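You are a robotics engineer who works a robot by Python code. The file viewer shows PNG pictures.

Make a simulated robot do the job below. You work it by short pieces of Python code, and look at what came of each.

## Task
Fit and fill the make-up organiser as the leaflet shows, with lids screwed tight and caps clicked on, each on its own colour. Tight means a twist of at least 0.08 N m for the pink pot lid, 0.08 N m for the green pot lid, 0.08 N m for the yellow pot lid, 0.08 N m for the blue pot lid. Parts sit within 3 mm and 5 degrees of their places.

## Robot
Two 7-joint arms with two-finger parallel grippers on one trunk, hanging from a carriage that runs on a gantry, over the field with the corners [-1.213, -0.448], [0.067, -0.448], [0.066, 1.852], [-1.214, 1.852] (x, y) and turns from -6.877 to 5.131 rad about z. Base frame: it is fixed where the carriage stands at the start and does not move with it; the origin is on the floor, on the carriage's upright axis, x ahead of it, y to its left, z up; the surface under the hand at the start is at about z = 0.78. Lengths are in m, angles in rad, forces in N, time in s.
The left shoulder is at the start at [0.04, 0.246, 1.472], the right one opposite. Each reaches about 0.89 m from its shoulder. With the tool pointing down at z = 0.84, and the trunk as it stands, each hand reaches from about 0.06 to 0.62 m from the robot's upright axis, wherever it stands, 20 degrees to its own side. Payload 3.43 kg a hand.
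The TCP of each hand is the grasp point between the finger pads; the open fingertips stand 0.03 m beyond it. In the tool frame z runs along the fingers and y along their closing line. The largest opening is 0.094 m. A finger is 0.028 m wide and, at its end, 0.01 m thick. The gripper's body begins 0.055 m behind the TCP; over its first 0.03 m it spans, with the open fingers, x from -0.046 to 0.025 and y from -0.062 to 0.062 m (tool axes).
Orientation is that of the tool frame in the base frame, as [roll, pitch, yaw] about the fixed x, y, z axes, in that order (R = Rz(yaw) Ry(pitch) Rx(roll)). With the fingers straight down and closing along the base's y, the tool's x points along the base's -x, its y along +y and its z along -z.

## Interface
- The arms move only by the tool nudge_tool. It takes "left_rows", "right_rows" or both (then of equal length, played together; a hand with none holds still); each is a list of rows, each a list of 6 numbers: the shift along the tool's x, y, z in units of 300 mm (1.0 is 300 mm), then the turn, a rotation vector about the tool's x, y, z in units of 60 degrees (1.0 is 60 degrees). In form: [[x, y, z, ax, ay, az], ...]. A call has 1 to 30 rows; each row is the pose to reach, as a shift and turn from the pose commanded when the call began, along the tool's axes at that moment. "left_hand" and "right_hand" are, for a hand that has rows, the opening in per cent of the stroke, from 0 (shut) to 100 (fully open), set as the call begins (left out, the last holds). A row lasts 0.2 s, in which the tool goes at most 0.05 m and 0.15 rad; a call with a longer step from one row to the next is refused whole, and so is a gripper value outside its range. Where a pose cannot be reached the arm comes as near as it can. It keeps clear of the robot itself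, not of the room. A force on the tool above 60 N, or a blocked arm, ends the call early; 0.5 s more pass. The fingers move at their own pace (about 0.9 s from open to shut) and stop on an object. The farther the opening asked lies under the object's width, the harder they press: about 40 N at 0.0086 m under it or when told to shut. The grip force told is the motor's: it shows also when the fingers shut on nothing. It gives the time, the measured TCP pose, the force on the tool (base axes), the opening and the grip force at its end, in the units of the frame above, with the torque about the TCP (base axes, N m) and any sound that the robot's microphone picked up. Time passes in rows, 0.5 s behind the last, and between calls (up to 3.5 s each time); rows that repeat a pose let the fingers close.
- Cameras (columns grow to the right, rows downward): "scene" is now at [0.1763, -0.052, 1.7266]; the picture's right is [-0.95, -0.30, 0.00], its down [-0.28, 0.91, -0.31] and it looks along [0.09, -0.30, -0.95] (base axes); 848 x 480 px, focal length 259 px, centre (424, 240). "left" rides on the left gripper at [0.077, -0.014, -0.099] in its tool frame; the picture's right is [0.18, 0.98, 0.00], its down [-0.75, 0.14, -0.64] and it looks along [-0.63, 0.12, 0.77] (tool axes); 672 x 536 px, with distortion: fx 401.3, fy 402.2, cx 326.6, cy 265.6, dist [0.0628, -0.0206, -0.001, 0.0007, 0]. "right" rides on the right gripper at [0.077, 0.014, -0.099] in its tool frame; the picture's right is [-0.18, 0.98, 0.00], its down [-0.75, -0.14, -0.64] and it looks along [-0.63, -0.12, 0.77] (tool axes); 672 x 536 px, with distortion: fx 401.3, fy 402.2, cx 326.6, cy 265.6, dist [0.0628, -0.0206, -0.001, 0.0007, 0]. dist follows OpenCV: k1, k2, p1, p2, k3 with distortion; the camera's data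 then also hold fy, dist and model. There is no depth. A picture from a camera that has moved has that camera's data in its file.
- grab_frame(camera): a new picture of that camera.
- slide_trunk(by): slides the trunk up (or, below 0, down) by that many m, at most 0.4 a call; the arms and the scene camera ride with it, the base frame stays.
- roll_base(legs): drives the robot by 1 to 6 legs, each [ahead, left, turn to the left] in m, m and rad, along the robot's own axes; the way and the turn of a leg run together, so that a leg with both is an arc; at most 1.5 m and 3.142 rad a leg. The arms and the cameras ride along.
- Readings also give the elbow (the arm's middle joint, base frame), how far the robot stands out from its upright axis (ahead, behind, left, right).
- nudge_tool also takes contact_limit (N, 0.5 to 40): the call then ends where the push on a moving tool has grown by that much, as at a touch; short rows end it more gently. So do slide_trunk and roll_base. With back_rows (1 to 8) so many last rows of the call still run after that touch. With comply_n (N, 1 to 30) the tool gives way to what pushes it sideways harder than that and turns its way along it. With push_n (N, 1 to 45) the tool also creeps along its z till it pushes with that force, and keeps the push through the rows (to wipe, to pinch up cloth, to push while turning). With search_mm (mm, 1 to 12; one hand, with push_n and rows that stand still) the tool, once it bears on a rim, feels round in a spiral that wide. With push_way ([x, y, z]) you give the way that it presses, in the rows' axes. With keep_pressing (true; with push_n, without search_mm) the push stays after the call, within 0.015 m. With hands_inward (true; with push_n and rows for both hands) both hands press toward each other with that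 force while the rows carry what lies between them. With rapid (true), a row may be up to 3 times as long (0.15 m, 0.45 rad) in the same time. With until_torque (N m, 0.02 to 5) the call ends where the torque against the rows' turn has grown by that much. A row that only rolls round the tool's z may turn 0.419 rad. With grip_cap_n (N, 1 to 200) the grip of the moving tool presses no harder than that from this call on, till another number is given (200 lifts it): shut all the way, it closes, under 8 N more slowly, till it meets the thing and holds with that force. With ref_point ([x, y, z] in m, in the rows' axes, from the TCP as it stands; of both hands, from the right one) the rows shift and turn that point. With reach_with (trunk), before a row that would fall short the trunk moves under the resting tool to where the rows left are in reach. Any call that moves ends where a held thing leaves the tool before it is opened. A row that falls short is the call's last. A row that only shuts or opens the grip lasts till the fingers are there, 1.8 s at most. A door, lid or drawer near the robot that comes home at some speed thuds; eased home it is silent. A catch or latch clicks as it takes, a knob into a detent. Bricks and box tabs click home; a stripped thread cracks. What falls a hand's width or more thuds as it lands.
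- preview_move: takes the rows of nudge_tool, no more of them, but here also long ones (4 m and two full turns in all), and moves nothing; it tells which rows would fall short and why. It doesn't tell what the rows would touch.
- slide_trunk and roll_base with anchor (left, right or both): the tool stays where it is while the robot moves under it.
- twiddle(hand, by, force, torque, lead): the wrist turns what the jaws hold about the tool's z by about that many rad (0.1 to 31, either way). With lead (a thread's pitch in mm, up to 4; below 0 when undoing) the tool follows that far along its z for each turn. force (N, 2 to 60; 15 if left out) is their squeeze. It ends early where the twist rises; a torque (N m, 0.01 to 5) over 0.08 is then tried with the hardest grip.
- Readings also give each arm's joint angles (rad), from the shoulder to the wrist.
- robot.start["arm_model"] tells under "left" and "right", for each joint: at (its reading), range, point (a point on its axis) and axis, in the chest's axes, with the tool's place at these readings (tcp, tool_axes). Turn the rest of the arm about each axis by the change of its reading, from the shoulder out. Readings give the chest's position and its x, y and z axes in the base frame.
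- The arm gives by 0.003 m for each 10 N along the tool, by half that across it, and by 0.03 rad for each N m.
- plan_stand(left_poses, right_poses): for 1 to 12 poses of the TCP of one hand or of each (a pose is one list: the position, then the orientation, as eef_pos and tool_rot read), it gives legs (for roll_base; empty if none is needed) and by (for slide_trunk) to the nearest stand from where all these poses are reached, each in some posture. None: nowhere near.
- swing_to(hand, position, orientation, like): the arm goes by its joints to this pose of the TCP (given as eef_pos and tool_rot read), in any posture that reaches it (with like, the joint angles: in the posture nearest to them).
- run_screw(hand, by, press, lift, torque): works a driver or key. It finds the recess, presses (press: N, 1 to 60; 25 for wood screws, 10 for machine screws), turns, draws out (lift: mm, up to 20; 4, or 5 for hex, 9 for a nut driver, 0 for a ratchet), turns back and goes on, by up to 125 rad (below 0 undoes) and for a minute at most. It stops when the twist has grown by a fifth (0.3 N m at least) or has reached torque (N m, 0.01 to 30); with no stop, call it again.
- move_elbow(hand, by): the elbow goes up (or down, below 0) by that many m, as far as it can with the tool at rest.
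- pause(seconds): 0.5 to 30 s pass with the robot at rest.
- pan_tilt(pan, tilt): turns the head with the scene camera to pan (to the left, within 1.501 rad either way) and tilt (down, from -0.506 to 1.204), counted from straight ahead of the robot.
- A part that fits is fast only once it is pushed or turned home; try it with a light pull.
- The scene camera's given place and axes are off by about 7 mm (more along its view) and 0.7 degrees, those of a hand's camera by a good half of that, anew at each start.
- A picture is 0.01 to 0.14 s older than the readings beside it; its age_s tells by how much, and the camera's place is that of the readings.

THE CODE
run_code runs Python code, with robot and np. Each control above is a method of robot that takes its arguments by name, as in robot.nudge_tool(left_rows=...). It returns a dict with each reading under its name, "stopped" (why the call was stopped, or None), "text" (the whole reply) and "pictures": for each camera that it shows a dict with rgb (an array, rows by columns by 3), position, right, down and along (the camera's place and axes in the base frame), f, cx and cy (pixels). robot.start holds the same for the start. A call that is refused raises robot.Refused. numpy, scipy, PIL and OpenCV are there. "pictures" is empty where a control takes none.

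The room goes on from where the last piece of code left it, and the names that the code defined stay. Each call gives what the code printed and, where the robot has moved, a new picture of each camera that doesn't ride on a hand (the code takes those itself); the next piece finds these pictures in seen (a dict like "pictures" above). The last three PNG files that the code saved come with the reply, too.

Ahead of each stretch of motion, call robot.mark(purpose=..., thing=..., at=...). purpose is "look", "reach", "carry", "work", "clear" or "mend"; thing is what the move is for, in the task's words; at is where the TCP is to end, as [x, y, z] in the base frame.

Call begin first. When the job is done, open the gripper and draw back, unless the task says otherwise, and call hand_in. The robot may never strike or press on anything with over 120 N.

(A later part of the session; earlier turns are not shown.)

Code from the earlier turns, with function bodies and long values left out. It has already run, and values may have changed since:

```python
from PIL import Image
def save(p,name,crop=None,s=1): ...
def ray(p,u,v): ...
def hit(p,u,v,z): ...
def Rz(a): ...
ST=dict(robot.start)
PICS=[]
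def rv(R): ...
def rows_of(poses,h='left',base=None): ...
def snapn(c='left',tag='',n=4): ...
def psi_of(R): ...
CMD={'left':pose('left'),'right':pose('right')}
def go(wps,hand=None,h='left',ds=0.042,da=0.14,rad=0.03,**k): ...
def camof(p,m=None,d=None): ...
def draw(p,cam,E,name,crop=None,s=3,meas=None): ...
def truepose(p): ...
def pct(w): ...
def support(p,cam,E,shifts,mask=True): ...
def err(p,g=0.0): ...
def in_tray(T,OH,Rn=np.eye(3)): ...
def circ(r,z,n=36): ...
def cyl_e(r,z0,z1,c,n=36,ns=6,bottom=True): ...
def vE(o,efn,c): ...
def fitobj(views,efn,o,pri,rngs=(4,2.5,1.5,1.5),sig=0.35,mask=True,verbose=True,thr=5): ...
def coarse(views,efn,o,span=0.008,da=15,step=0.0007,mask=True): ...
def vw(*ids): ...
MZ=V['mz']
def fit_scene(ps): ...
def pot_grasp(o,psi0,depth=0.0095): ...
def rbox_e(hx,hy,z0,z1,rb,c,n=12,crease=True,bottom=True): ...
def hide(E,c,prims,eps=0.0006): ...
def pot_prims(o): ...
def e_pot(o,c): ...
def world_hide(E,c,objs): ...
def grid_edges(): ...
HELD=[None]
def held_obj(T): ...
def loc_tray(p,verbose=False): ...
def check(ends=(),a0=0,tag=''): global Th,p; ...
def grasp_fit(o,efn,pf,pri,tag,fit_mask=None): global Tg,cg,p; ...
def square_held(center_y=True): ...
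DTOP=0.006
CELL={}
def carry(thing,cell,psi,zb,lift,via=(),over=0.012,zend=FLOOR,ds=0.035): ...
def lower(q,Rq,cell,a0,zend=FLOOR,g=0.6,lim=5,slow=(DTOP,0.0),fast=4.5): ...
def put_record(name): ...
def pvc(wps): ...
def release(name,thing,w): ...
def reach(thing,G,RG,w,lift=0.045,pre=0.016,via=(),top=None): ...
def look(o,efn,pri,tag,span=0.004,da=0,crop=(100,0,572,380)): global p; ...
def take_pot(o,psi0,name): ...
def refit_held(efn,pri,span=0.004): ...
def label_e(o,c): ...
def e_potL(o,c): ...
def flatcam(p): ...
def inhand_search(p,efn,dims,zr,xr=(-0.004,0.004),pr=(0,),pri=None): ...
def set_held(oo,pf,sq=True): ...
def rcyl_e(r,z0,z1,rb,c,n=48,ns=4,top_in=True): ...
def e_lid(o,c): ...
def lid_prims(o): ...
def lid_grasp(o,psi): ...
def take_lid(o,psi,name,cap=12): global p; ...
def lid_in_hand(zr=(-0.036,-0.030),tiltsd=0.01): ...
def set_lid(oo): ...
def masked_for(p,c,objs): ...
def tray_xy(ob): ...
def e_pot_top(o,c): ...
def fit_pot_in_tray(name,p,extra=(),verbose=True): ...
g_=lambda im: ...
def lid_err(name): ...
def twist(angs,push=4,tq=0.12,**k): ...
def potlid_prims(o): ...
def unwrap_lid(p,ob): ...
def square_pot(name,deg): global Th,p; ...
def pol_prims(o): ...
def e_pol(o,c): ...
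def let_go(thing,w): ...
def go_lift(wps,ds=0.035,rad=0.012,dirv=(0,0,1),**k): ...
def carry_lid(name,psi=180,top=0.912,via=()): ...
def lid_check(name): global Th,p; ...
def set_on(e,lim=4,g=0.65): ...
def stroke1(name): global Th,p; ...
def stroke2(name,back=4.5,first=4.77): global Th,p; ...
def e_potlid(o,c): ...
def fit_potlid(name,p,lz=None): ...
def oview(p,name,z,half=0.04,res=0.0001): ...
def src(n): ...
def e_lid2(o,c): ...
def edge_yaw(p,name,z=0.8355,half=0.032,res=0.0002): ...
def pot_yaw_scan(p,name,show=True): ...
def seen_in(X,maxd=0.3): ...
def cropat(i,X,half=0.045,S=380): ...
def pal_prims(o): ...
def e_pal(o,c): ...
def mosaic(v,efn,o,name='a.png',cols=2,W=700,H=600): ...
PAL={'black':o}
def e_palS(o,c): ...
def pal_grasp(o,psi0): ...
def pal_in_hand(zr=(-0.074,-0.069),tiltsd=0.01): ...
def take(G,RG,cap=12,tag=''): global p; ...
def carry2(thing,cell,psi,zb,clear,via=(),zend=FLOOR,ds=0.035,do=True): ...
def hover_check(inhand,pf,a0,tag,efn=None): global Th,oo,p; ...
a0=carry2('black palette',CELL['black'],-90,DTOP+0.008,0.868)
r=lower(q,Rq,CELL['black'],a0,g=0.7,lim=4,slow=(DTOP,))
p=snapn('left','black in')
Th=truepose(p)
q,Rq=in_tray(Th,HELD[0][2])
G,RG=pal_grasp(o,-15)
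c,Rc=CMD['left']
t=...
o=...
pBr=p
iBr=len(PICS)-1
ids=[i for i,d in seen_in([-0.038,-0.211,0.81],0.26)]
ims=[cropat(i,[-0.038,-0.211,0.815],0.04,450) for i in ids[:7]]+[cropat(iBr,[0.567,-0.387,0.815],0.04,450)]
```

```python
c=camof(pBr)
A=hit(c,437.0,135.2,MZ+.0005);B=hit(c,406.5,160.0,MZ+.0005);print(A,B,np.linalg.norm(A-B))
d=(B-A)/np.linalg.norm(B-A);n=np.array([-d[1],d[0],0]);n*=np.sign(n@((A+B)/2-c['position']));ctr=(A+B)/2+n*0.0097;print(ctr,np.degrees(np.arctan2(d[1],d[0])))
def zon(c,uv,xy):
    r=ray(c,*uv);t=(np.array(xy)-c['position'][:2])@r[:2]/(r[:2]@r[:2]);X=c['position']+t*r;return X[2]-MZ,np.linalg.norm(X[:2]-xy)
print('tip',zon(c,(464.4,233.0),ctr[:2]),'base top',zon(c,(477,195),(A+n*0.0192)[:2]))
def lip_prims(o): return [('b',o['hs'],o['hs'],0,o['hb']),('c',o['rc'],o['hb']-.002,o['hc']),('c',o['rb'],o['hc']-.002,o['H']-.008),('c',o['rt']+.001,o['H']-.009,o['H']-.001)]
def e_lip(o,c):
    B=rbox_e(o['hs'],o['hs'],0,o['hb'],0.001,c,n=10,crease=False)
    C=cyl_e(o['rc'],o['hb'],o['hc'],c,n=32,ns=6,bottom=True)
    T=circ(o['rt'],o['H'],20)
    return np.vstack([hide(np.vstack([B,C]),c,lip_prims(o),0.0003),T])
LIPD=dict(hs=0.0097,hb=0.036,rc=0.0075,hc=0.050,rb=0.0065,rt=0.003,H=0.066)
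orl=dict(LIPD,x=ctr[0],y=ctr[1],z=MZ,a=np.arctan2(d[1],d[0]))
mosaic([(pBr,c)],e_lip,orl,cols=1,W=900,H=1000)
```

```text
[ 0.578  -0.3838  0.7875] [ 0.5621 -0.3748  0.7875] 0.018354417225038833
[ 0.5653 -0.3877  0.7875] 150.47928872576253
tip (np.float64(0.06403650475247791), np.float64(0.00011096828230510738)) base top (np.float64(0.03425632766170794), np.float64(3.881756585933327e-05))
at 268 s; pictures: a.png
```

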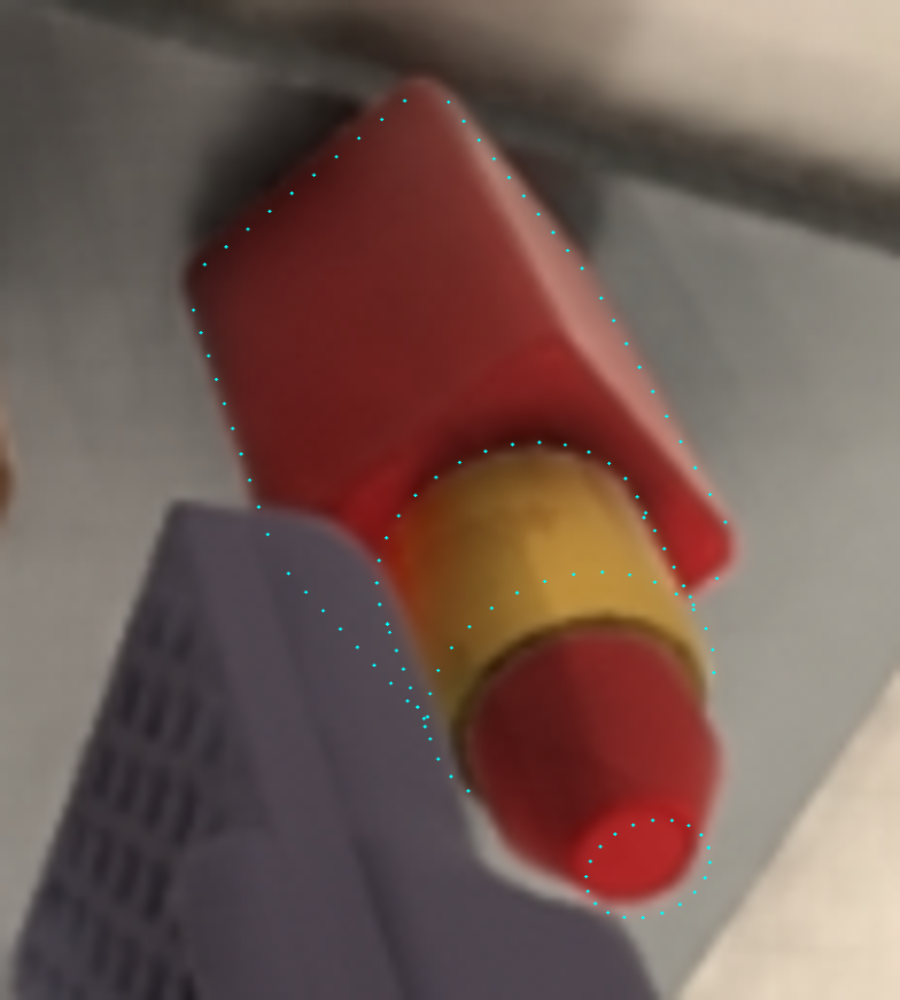

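```python
G,RG=pal_grasp(PAL['brown'],-15);p=pBr;take(G,RG,tag='brown palette');pBr2=p
oo=pal_in_hand();set_held(oo,pal_prims)
if abs(oo['x'])<0.0025 and 0.042<ST['left_grip_width']<0.045:
    a0=carry2('brown palette',CELL['brown'],90,DTOP+0.008,0.870)
    q,Rq=hover_check(pal_in_hand,pal_prims,a0,'brown hover')
```

```text
t 269.6 p [ 0.5616 -0.3312  0.8591] psi 4.93 F [-0.4, 0.0, -0.6] M [-0.04, 0.0, 0.02] w 0.0436 gf 8.4 q [0.127, 0.948, -0.757, 1.005, -0.766, -0.243, -0.162]
   meas-cmd mm [ 0.09  0.35 -1.21] mrad [-0.1  1.8  4.4] chest z 1.5408
76 pts med px 0.17 in 0.91 x=-0.78(0.17) y=0.18(0.12) z=-71.72(0.39) ry=-5.50(3.22) a=89.34deg(0.26) rx=-3.15(3.84)
every row is in reach top 0.941722887940853
t 271.7 p [ 0.5228 -0.3022  0.9389] psi 17.48 F [-0.5, -0.7, 1.0] M [-0.04, 0.03, -0.03] w 0.0262 gf 0.0 q [-0.108, 1.185, -0.62, 1.527, -0.82, -0.353, 0.36]
   >> ['stopped in row 9 (left hand): the held thing left the tool; the commanded pose is now the measured one']
   meas-cmd mm [ 0.32  0.34 -2.82] mrad [-1.5 -0.3  3. ] chest z 1.5409
2 pts med px 0.06 in 1.00 x=1.27(1.09) y=0.37(0.58) z=-74.60(1.44) ry=0.44(9.82) a=90.01deg(0.57) rx=-0.24(4.97)
true [ 0.5229 -0.3023  0.9386] psi 17.32 | true-cmd mm [ 0.41  0.28 -3.12] mrad [-4.   0.3  0.3]
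obj in tray mm [ 277.39 -165.84   46.51] mrad [   -4.8    -1.5 -1269.9]  n 43 d [-0.4  0.1 -0.7 -1.  -0.7 -1.7]
at 272 s; pictures: scene, b.png, a.png
```

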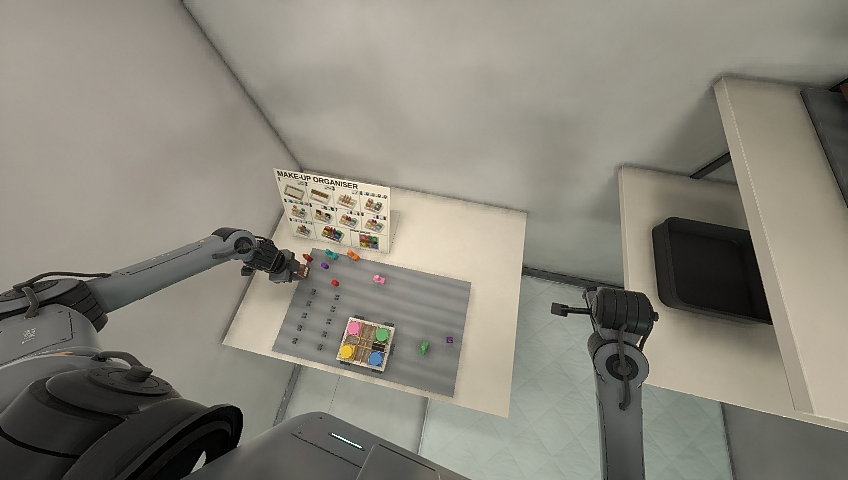

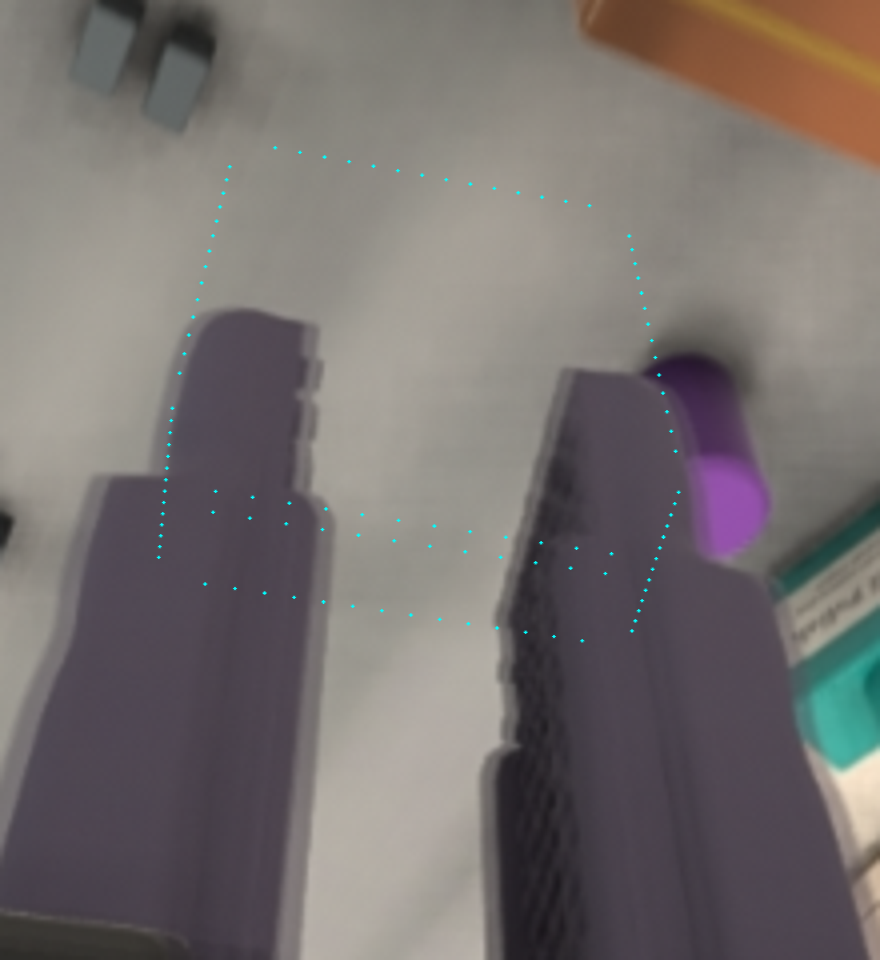

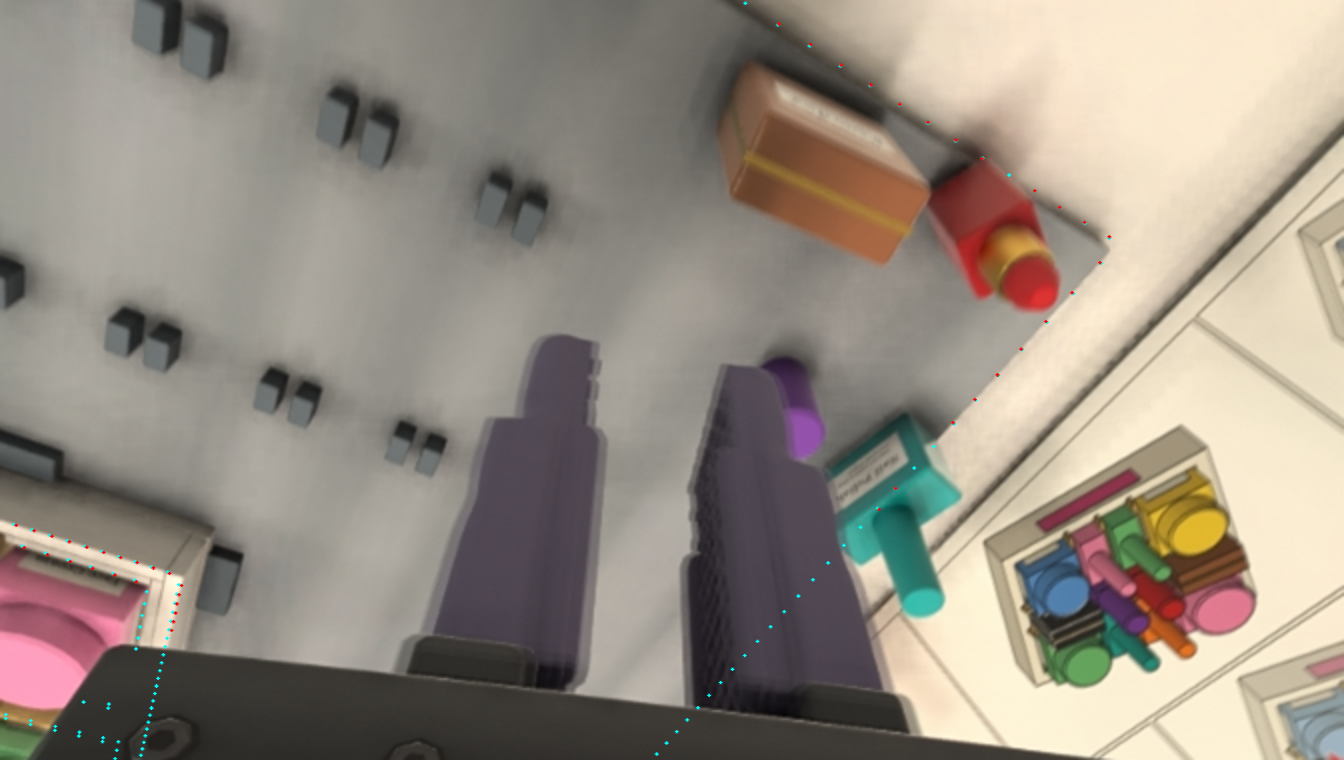

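```python
HELD[0]=None
p=snapn('left','brown slipped');loc_tray(p);err(p);c=camof(p);print(ST['left_grip_width'],p['d'])
o2=coarse([(p,c)],e_pal,PAL['brown'],0.008,10);o2=fitobj([(p,c)],e_pal,o2,dict(x=.003,y=.003,a=.1),rngs=(3,2,1.5))
print('before',{k:round(float(PAL['brown'][k]),4) for k in 'xyza'})
LIPD.update(hb=0.0343,hc=0.052,rc=0.007,H=0.064,rt=0.0028)
orl.update(LIPD)
r1=fitobj([(pBr,camof(pBr))],e_lip,orl,dict(x=.002,y=.002,a=.1,hb=.002,hc=.002,rc=.0005,H=.002,hs=.0002),rngs=(3,2,1.5))
r2=fitobj([(p,c)],e_lip,coarse([(p,c)],e_lip,r1,0.004,0),dict(x=.002,y=.002,a=.1),rngs=(3,2,1.5))
E=np.vstack([vE(o2,e_pal,c),vE(r2,e_lip,c)]);draw(p,c,E[~np.isnan(E).any(1)],'a.png',(330,0,570,200),5)
save(pBr2,'b.png',(170,60,520,360),3)
print(r['text'])
```

```text
true [ 0.5253 -0.302   0.9401] psi 17.36 | true-cmd mm [ 2.84  0.5  -1.6 ] mrad [-1.6 -1.4  1. ]
0.0262 [ 0.0014  0.0001  0.0005 -0.0004 -0.0008 -0.0006]
125 pts med px 0.22 in 0.76 x=560.90(0.04) y=-331.13(0.08) a=95.48deg(0.18)
before {'x': 0.5611, 'y': -0.3315, 'z': 0.7873, 'a': 1.6395}
91 pts med px 0.17 in 0.84 x=565.93(0.14) y=-387.02(0.15) a=149.89deg(0.67) hb=36.57(0.41) hc=54.01(0.38) rc=6.66(0.13) H=65.65(0.28) hs=9.82(0.08)
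117 pts med px 0.30 in 0.77 x=566.32(0.05) y=-387.01(0.08) a=154.06deg(0.71)
t: 263.5
left_eef_pos: [0.1954, -0.1357, 0.8657]
left_tool_rot: [3.138, 0.007, -1.565]
left_ft_force: [-0.5, 0.2, 0.2]
left_moment: [0.01, 0.02, 0.0]
left_grip_width: 0.0434
left_finger_force: 8.6
left_joint angles: [0.126, 0.695, -1.374, 1.702, -0.475, -0.983, -1.185]
left_elbow: [0.4822, -0.1162, 1.265]
right_eef_pos: [-0.3332, -0.3262, 1.1644]
right_tool_rot: [-3.141, 0.382, 0.271]
right_ft_force: [0.0, -0.1, 0.4]
right_moment: [0.03, 0.0, -0.01]
right_grip_width: 0.0942
right_finger_force: 0.0
right_joint angles: [-0.08, 0.438, -0.162, 2.147, 0.124, -1.92, 1.281]
right_elbow: [-0.328, 0.0324, 1.2324]
left joints allow a turn about the tool's z of: [2.793, -4.014]
trunk travel left (down, up): [-0.694, 0.087]
robot x, y, heading: [0.0565, 0.0257, -1.704]
stands out: [0.462, 0.094, 0.515, 0.459]
chest position: [0.0565, 0.0261, 1.5408]
chest axes: [[-0.133, -0.9911, 0.0], [0.9911, -0.133, 0.0], [0.0, 0.0, 1.0]]
head pan, tilt: [0.353, 1.201]
stopped in row 16 (left hand): the force on the tool changed by as much as was asked; the commanded pose now lies on the row's line, as far along as the tool got
at 273 s; pictures: a.png, b.png
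```

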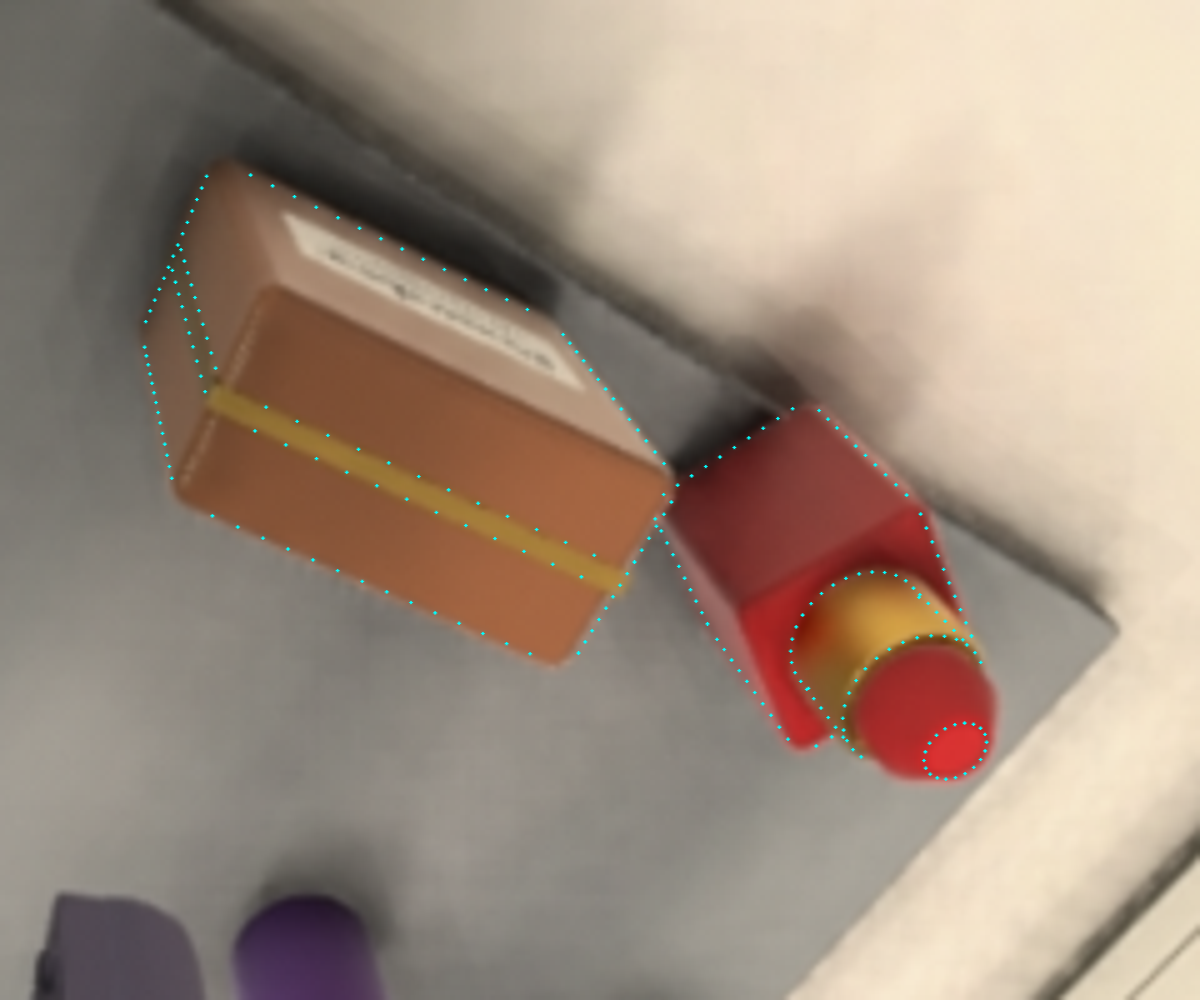

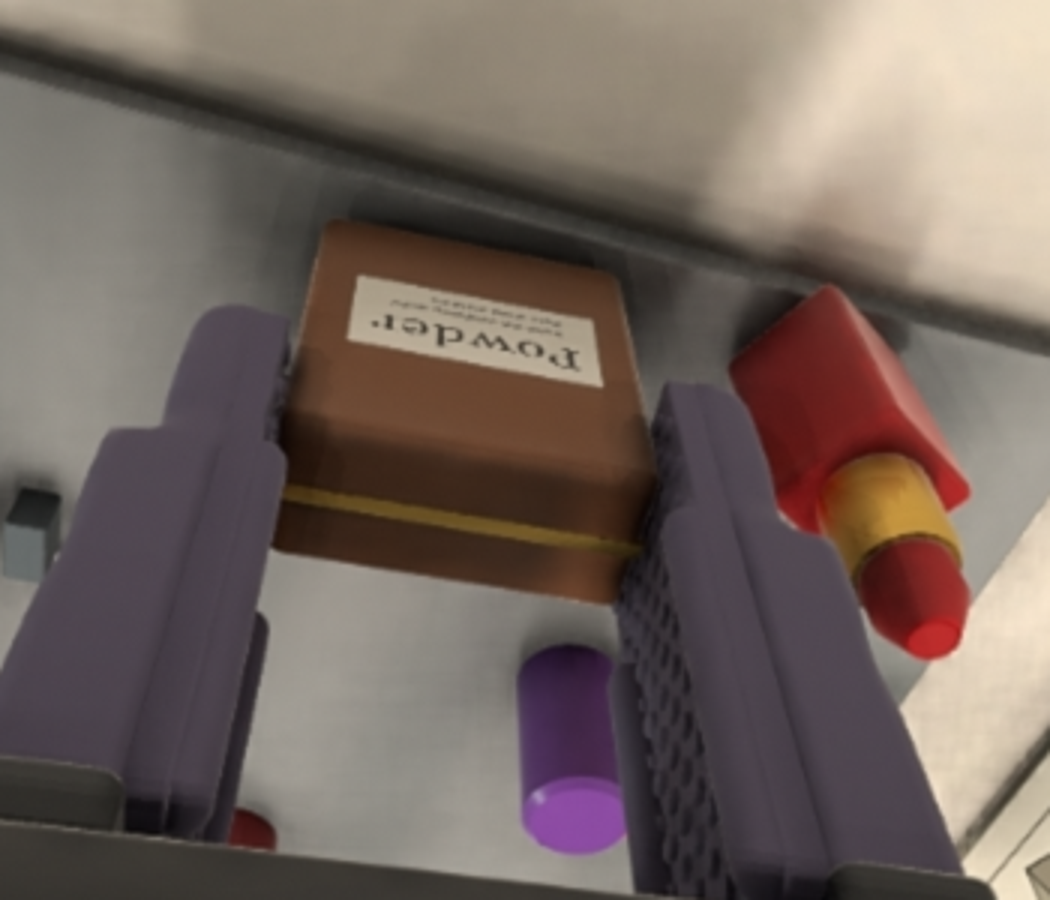

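```python
o=dict(PAL['brown'],a=np.radians(94.7));G,RG=pal_grasp(o,-15)
robot.mark(purpose='mend',thing='brown palette',at=G.tolist())
go([(G+[0,0,0.06],RG),(G+[0,0,0.024],RG)],hand=pct(0.054),ds=0.025,rad=0.016)
o=look(o,e_pal,dict(x=.002,y=.002,a=.05,z=.0007),'at brown palette 2',span=0.003,da=2.5)
```

```text
t 274.6 p [ 0.5625 -0.3314  0.8802] psi 4.87 F [-0.2, 0.0, -0.1] M [0.01, 0.0, 0.01] w 0.0539 gf 0.1 q [0.089, 1.011, -0.728, 1.112, -0.792, -0.255, -0.108]
   meas-cmd mm [ 1.38  0.08 -2.62] mrad [-0.9  3.9  3. ] chest z 1.5408
true [ 0.5635 -0.331   0.8801] psi 4.85 | true-cmd mm [ 2.34  0.51 -2.76] mrad [-0.9  2.7  2.6]
107 pts med px 0.26 in 0.80 x=560.90(0.15) y=-330.21(0.06) a=95.19deg(0.25) z=787.11(0.25)
at 275 s; pictures: scene, a.png
```

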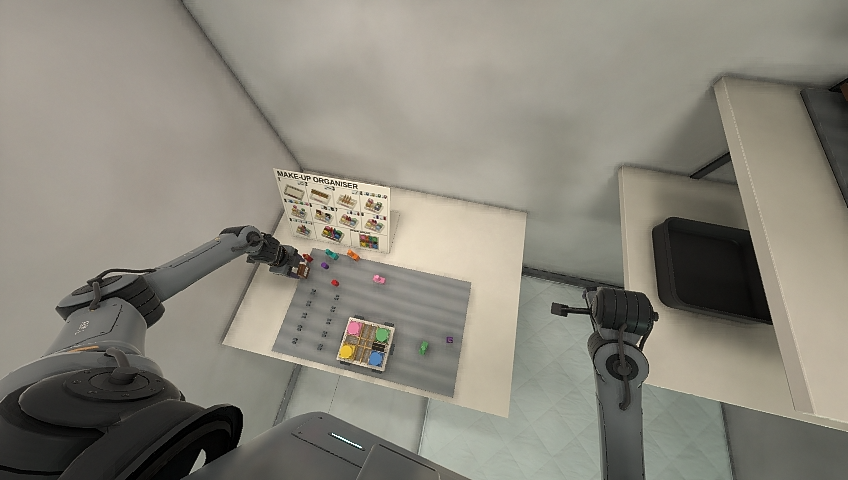

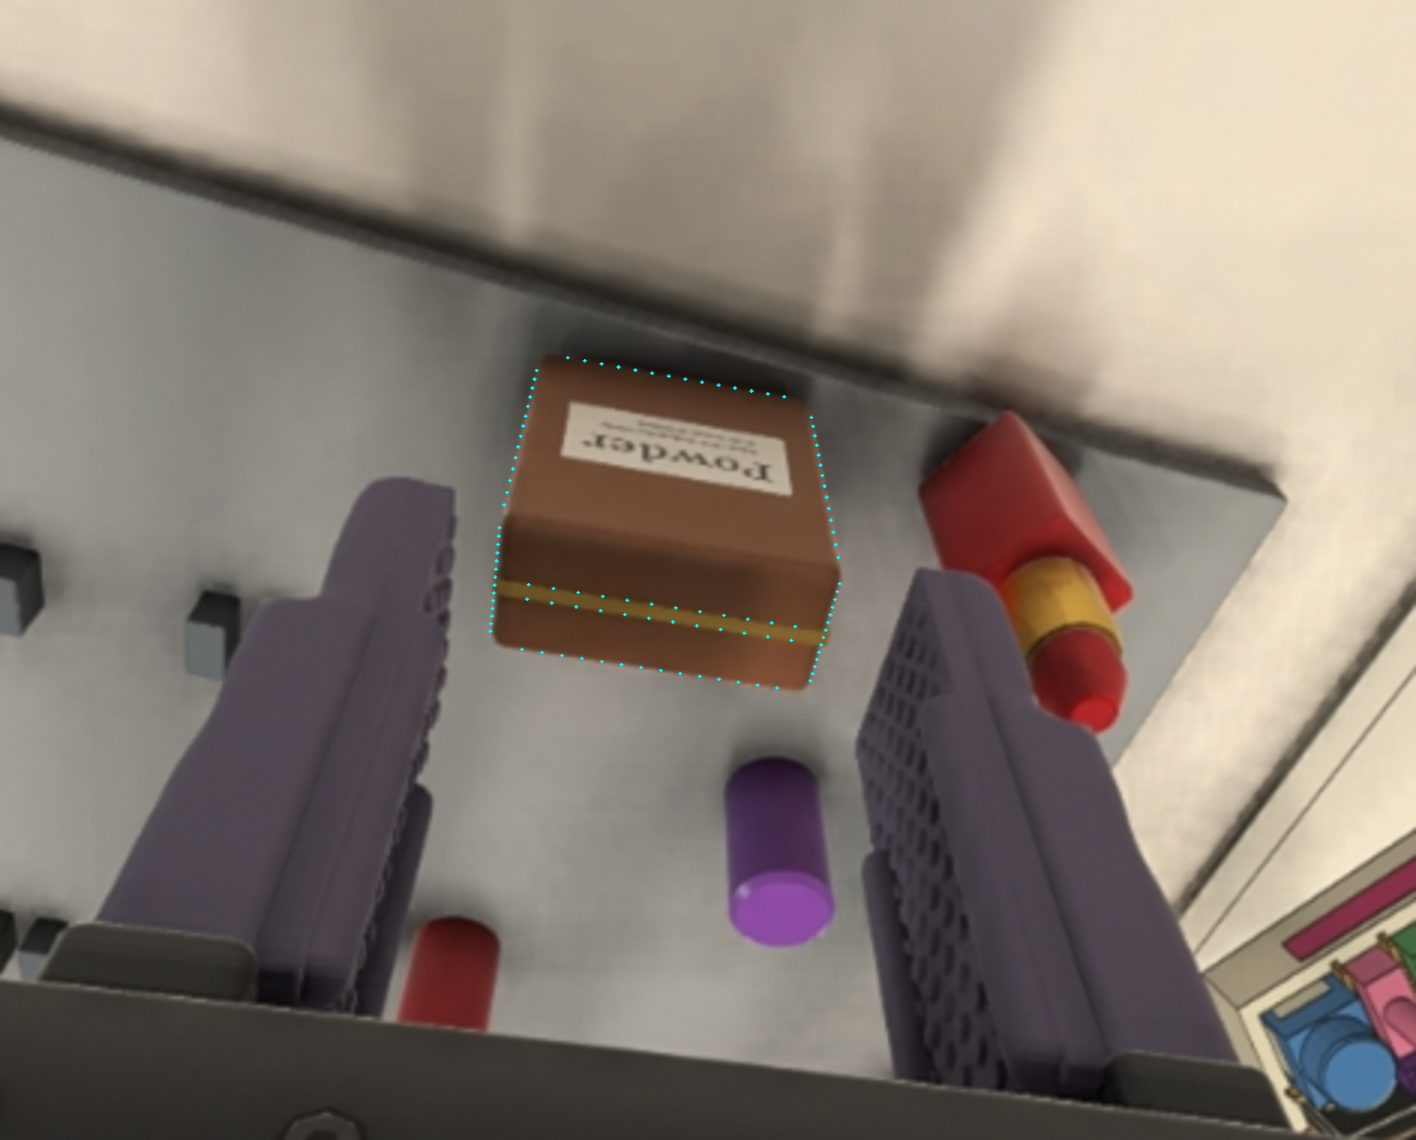

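```python
PAL['brown']=o;iBr3=len(PICS)-1;G,RG=pal_grasp(o,-15);take(G-[0,0,0.002],RG,cap=25,tag='brown palette 2')
oo=pal_in_hand((-0.074,-0.067));set_held(oo,pal_prims)
```

```text
t 276.7 p [ 0.56   -0.3298  0.8585] psi 4.87 F [0.2, 0.2, -0.8] M [0.02, -0.04, -0.04] w 0.0431 gf 23.4 q [0.124, 0.944, -0.754, 1.002, -0.761, -0.241, -0.169]
   meas-cmd mm [ 0.08  1.02 -0.18] mrad [-3.2  4.4 -0.7] chest z 1.5408
77 pts med px 0.19 in 0.90 x=-0.62(0.17) y=0.26(0.12) z=-69.74(0.39) ry=-5.95(3.15) a=90.13deg(0.26) rx=-1.51(3.74)
at 277 s; pictures: scene, b.png
```

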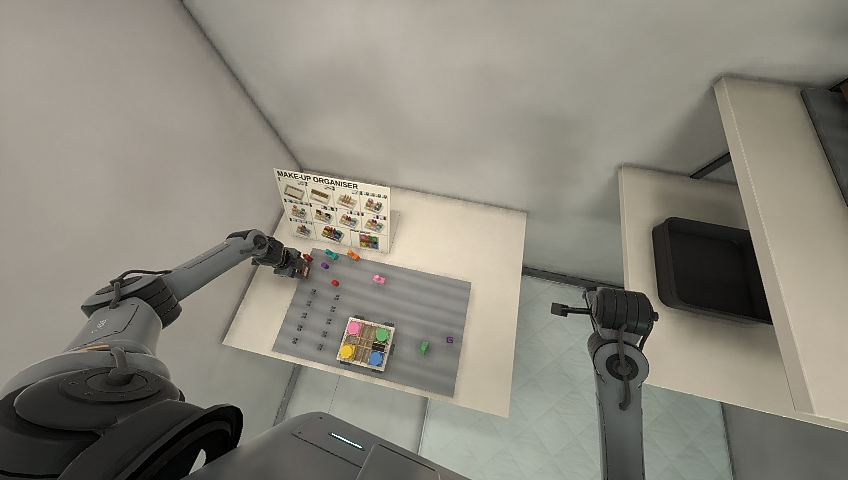

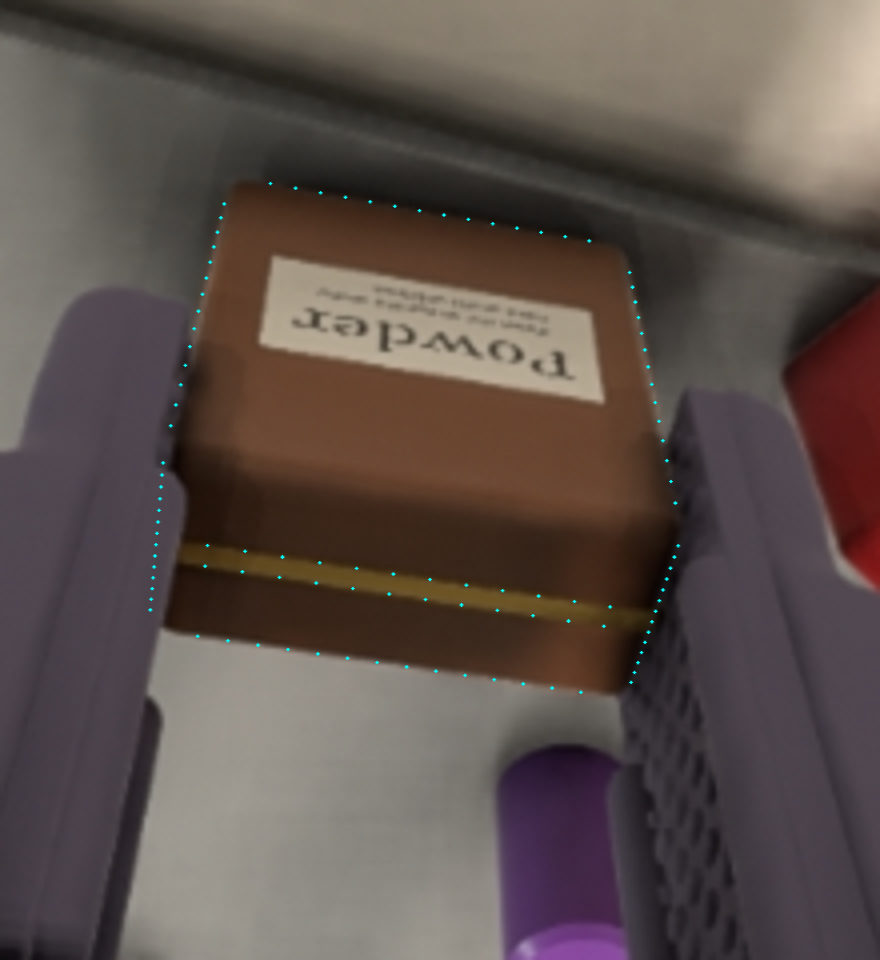

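```python
a0=carry2('brown palette',CELL['brown'],90,DTOP+0.008,0.870)
q,Rq=hover_check(lambda:pal_in_hand((-0.076,-0.067)),pal_prims,a0,'brown hover')
```

```text
every row is in reach top 0.9397412442542352
t 280.7 p [ 0.298  -0.1346  0.8987] psi 89.95 F [-0.1, 0.1, 0.0] M [0.0, 0.01, 0.04] w 0.0431 gf 22.8 q [-0.476, 0.806, -0.644, 1.881, -0.414, -0.955, 1.442]
   meas-cmd mm [ 0.45  0.89 -2.52] mrad [ 2.9 -2.6 -2.3] chest z 1.5408
72 pts med px 0.27 in 0.81 x=-0.76(0.20) y=0.86(0.13) z=-69.25(0.45) ry=3.84(3.47) a=90.08deg(0.25) rx=1.44(4.15)
true [ 0.2985 -0.1343  0.8995] psi 90.02 | true-cmd mm [ 0.96  1.17 -1.68] mrad [ 2.2 -3.1 -1.1]
obj in tray mm [51.97  1.19 12.8 ] mrad [-7.5 -3.1 -1.1]  n 73 d [ 0.1  0.4  0.7 -0.3 -0.5  0.9]
at 281 s; pictures: scene, b.png, a.png
```

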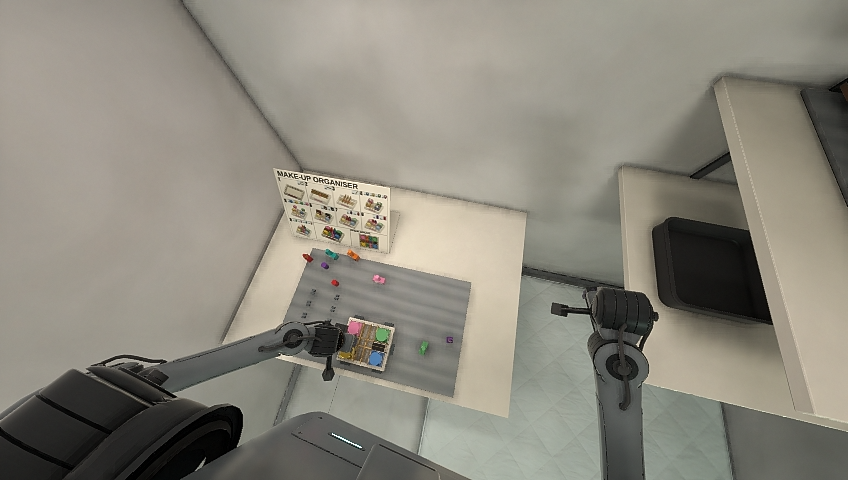

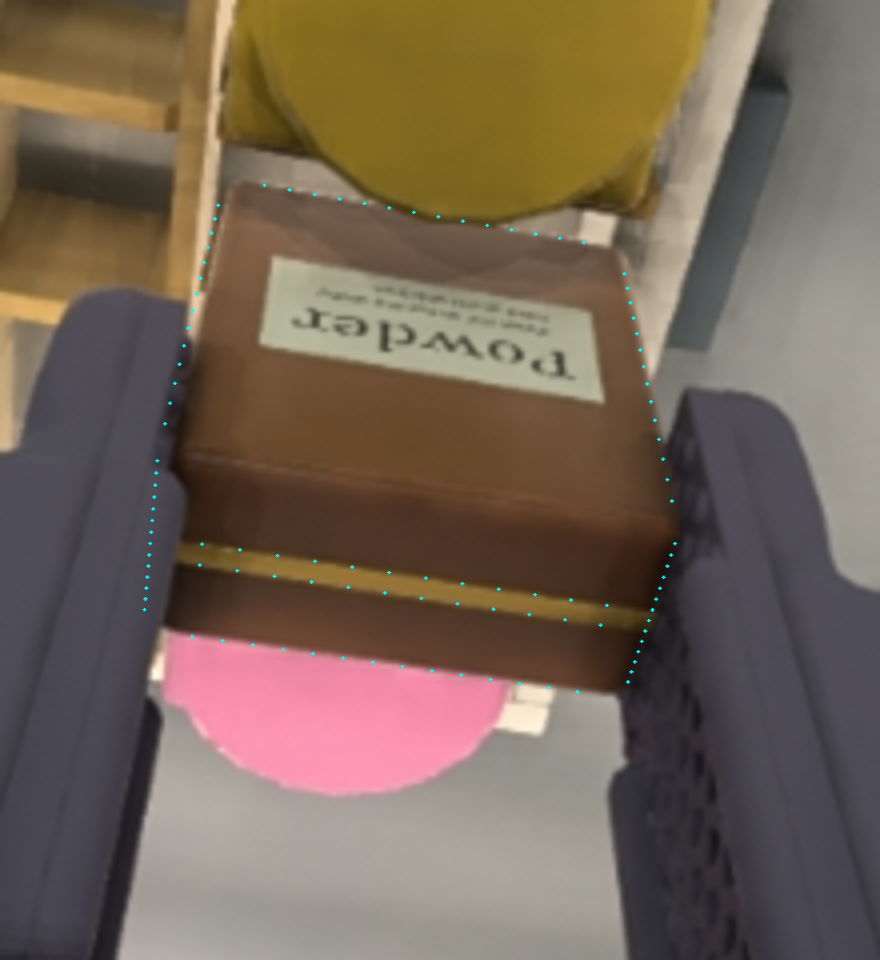

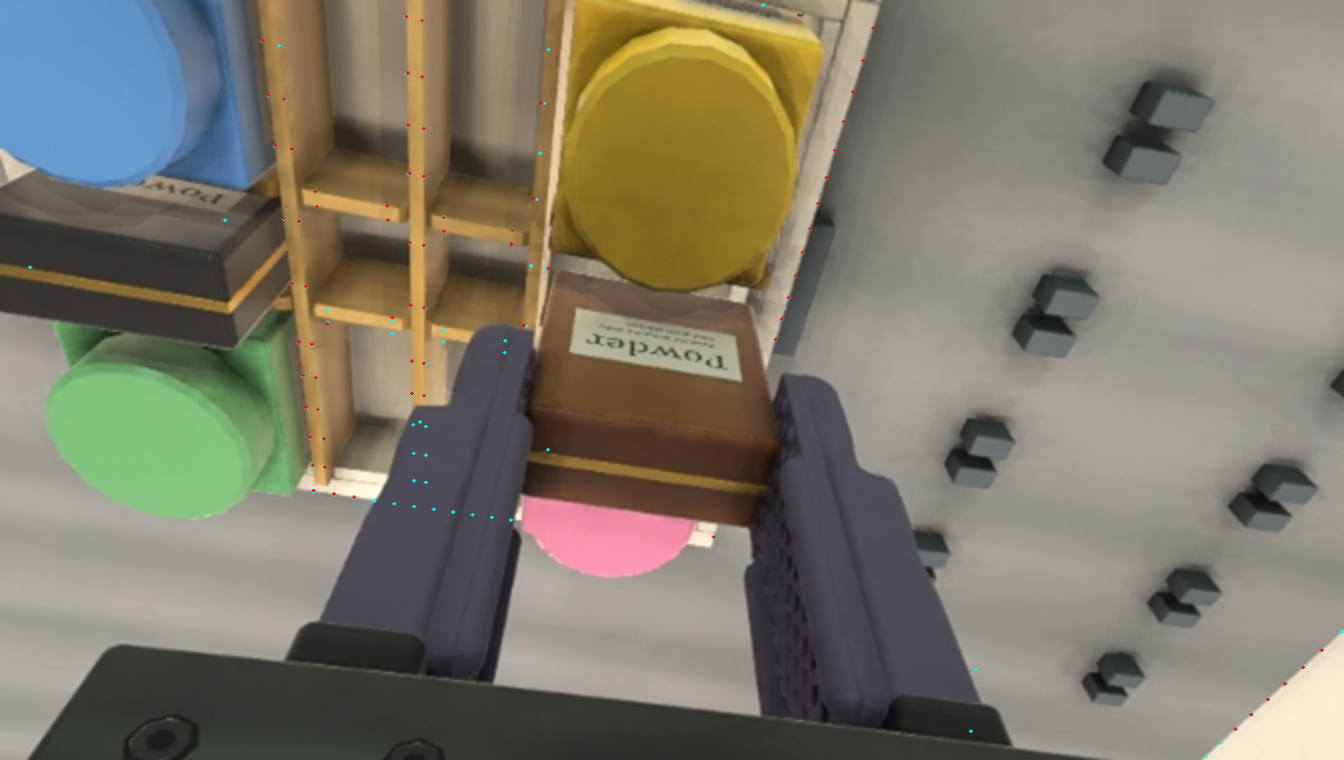

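```python
oo.update(y=0.0002,x=-0.00062,z=-0.0697,ry=-0.004);set_held(oo,pal_prims);q,Rq=in_tray(Th,HELD[0][2]);print(q)
r=lower(q,Rq,CELL['brown'],a0,g=0.7,lim=4,slow=(DTOP,))
def after(tag,a0):
    global p,Th
    p=snapn('left',tag);loc_tray(p);err(p);Th=truepose(p);q,Rq=in_tray(Th,HELD[0][2]);print('obj in tray',(q*1000).round(2),(rv(Rq@Rz(-a0))*1000).round(1));save(p,'a.png',(0,0,672,380),2);return q,Rq
q,Rq=after('brown in',a0)
```

```text
[0.0523 0.0013 0.0124]
t 283.9 p [ 0.2978 -0.136   0.8662] psi 89.95 F [0.5, -0.3, 0.6] M [-0.01, 0.0, -0.03] w 0.0431 gf 23.2 q [-0.429, 0.754, -0.695, 1.756, -0.339, -0.901, 1.363]
   >> ["stopped in row 14 (left hand): the force on the tool changed by as much as was asked; the commanded pose now lies on the row's line, as far along as the tool got"]
   meas-cmd mm [ 1.1   0.42 -0.03] mrad [ 2.9 -2.6 -2.7] chest z 1.5408
true [ 0.2979 -0.1358  0.8659] psi 90.03 | true-cmd mm [ 1.22  0.63 -0.3 ] mrad [ 1.6 -2.  -1.5]
obj in tray [ 51.64  -0.18 -21.25] [-0.3 -2.  -1.1]
at 284 s; pictures: scene, a.png
```

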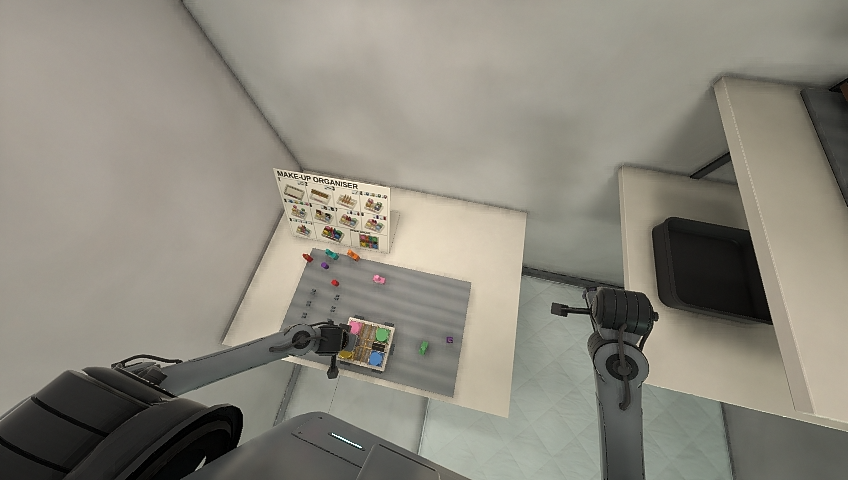

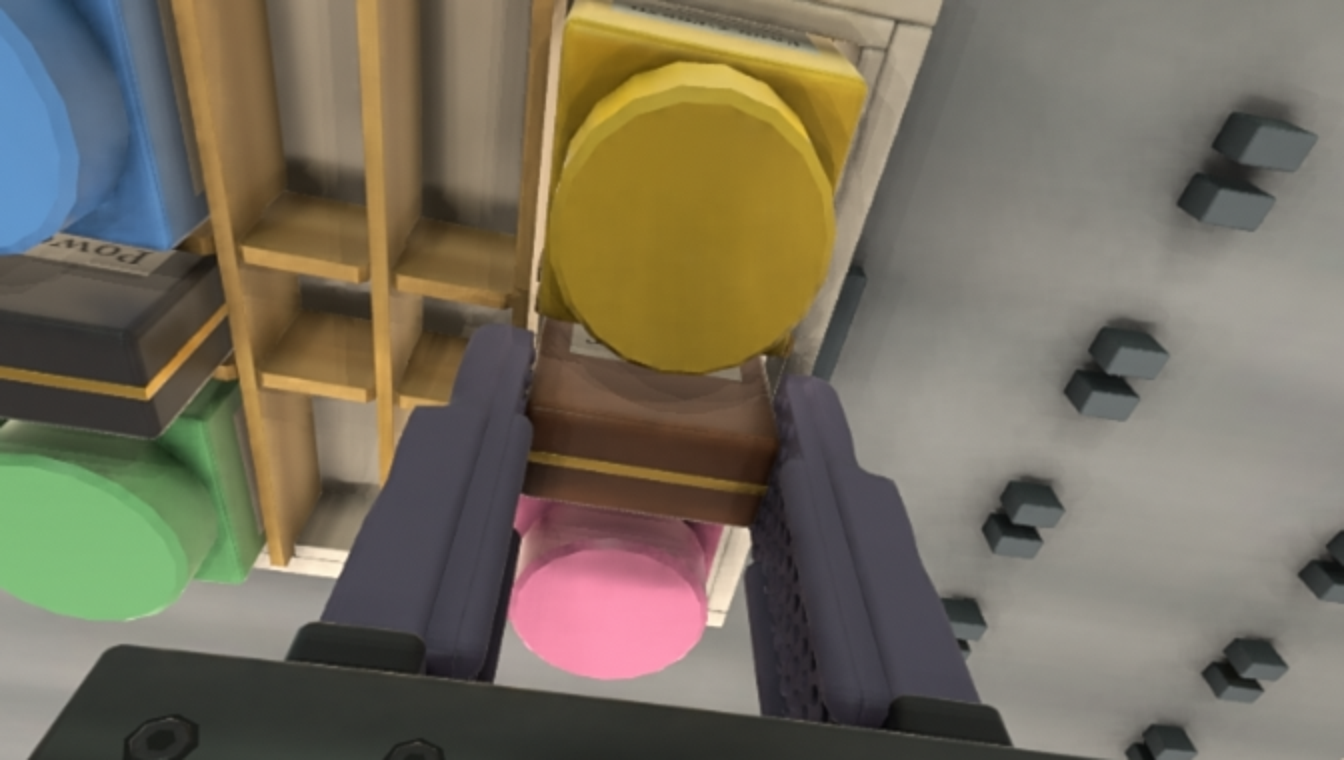

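```python
for i in range(95,len(PICS)): print(i,PICS[i]['tag'],end='; ')
print()
LIPD.update(hs=0.00975,hb=0.036,rc=0.0068,hc=0.054,H=0.0656,rt=0.0028,rb=0.0062)
priD=dict(x=.002,y=.002,a=.1,hb=.002,hc=.002,rc=.0005,H=.002,hs=.0003)
ir=[i for i in range(97,len(PICS)) if PICS[i]['tag'] in('at brown palette','holding brown palette','brown slipped','at brown palette 2','holding brown palette 2')]
orl=dict(r1,**LIPD)
for i in ir: fitobj(vw(i),e_lip,orl,priD,rngs=(3,2,1.5,1.5))
orl=fitobj(vw(*ir),e_lip,orl,priD,rngs=(3,2,1.5,1.5))
opl=dict(LIPD,x=-0.038,y=-0.211,z=MZ,a=0.0);best=[]
for a in np.radians([0,30,60]):
    q_=coarse(vw(67,68),e_lip,dict(opl,a=a),0.008,15,mask=False);best.append((sum(support(pp,cc,vE(q_,e_lip,cc),np.zeros((1,3)),False)[0] for pp,cc in vw(67,68)),q_))
opl=max(best,key=lambda t:t[0])[1]
opl=fitobj(vw(67,68),e_lip,opl,priD,rngs=(3,2,1.5,1.5),mask=False)
mosaic(vw(67,68),e_lip,opl,'a.png',W=700,H=800);mosaic(vw(*ir[1:3]),e_lip,orl,'b.png',W=700,H=800)
```

```text
95 black hover; 96 black in; 97 at brown palette; 98 holding brown palette; 99 brown hover; 100 brown slipped; 101 at brown palette 2; 102 holding brown palette 2; 103 brown hover; 104 brown in; 
93 pts med px 0.17 in 0.85 x=566.02(0.14) y=-386.92(0.14) a=150.09deg(0.67) hb=36.86(0.39) hc=54.29(0.35) rc=6.69(0.11) H=65.80(0.28) hs=9.80(0.08)
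91 pts med px 0.19 in 0.81 x=565.81(0.16) y=-386.00(0.14) a=150.23deg(0.67) hb=36.99(0.34) hc=54.25(0.29) rc=6.69(0.09) H=66.04(0.22) hs=9.76(0.10)
122 pts med px 0.26 in 0.79 x=566.53(0.07) y=-386.68(0.20) a=152.71deg(0.96) hb=38.24(0.49) hc=56.04(0.41) rc=7.28(0.08) H=66.53(0.35) hs=9.54(0.09)
85 pts med px 0.14 in 0.87 x=566.58(0.15) y=-386.17(0.14) a=150.13deg(0.70) hb=36.84(0.40) hc=54.16(0.37) rc=6.67(0.13) H=65.77(0.29) hs=9.73(0.08)
105 pts med px 0.22 in 0.82 x=565.02(0.13) y=-386.63(0.13) a=150.51deg(0.64) hb=37.31(0.30) hc=54.55(0.25) rc=6.74(0.06) H=66.39(0.20) hs=9.80(0.09)
456 pts med px 0.41 in 0.61 x=566.37(0.05) y=-385.86(0.06) a=150.04deg(0.38) hb=37.99(0.16) hc=55.90(0.15) rc=6.84(0.04) H=67.22(0.13) hs=9.43(0.04)
161 pts med px 0.50 in 0.61 x=-36.31(0.03) y=-212.06(0.09) a=8.98deg(0.43) hb=35.70(0.32) hc=54.27(0.28) rc=6.62(0.04) H=65.73(0.21) hs=9.95(0.05)
at 284 s; pictures: a.png, b.png
```

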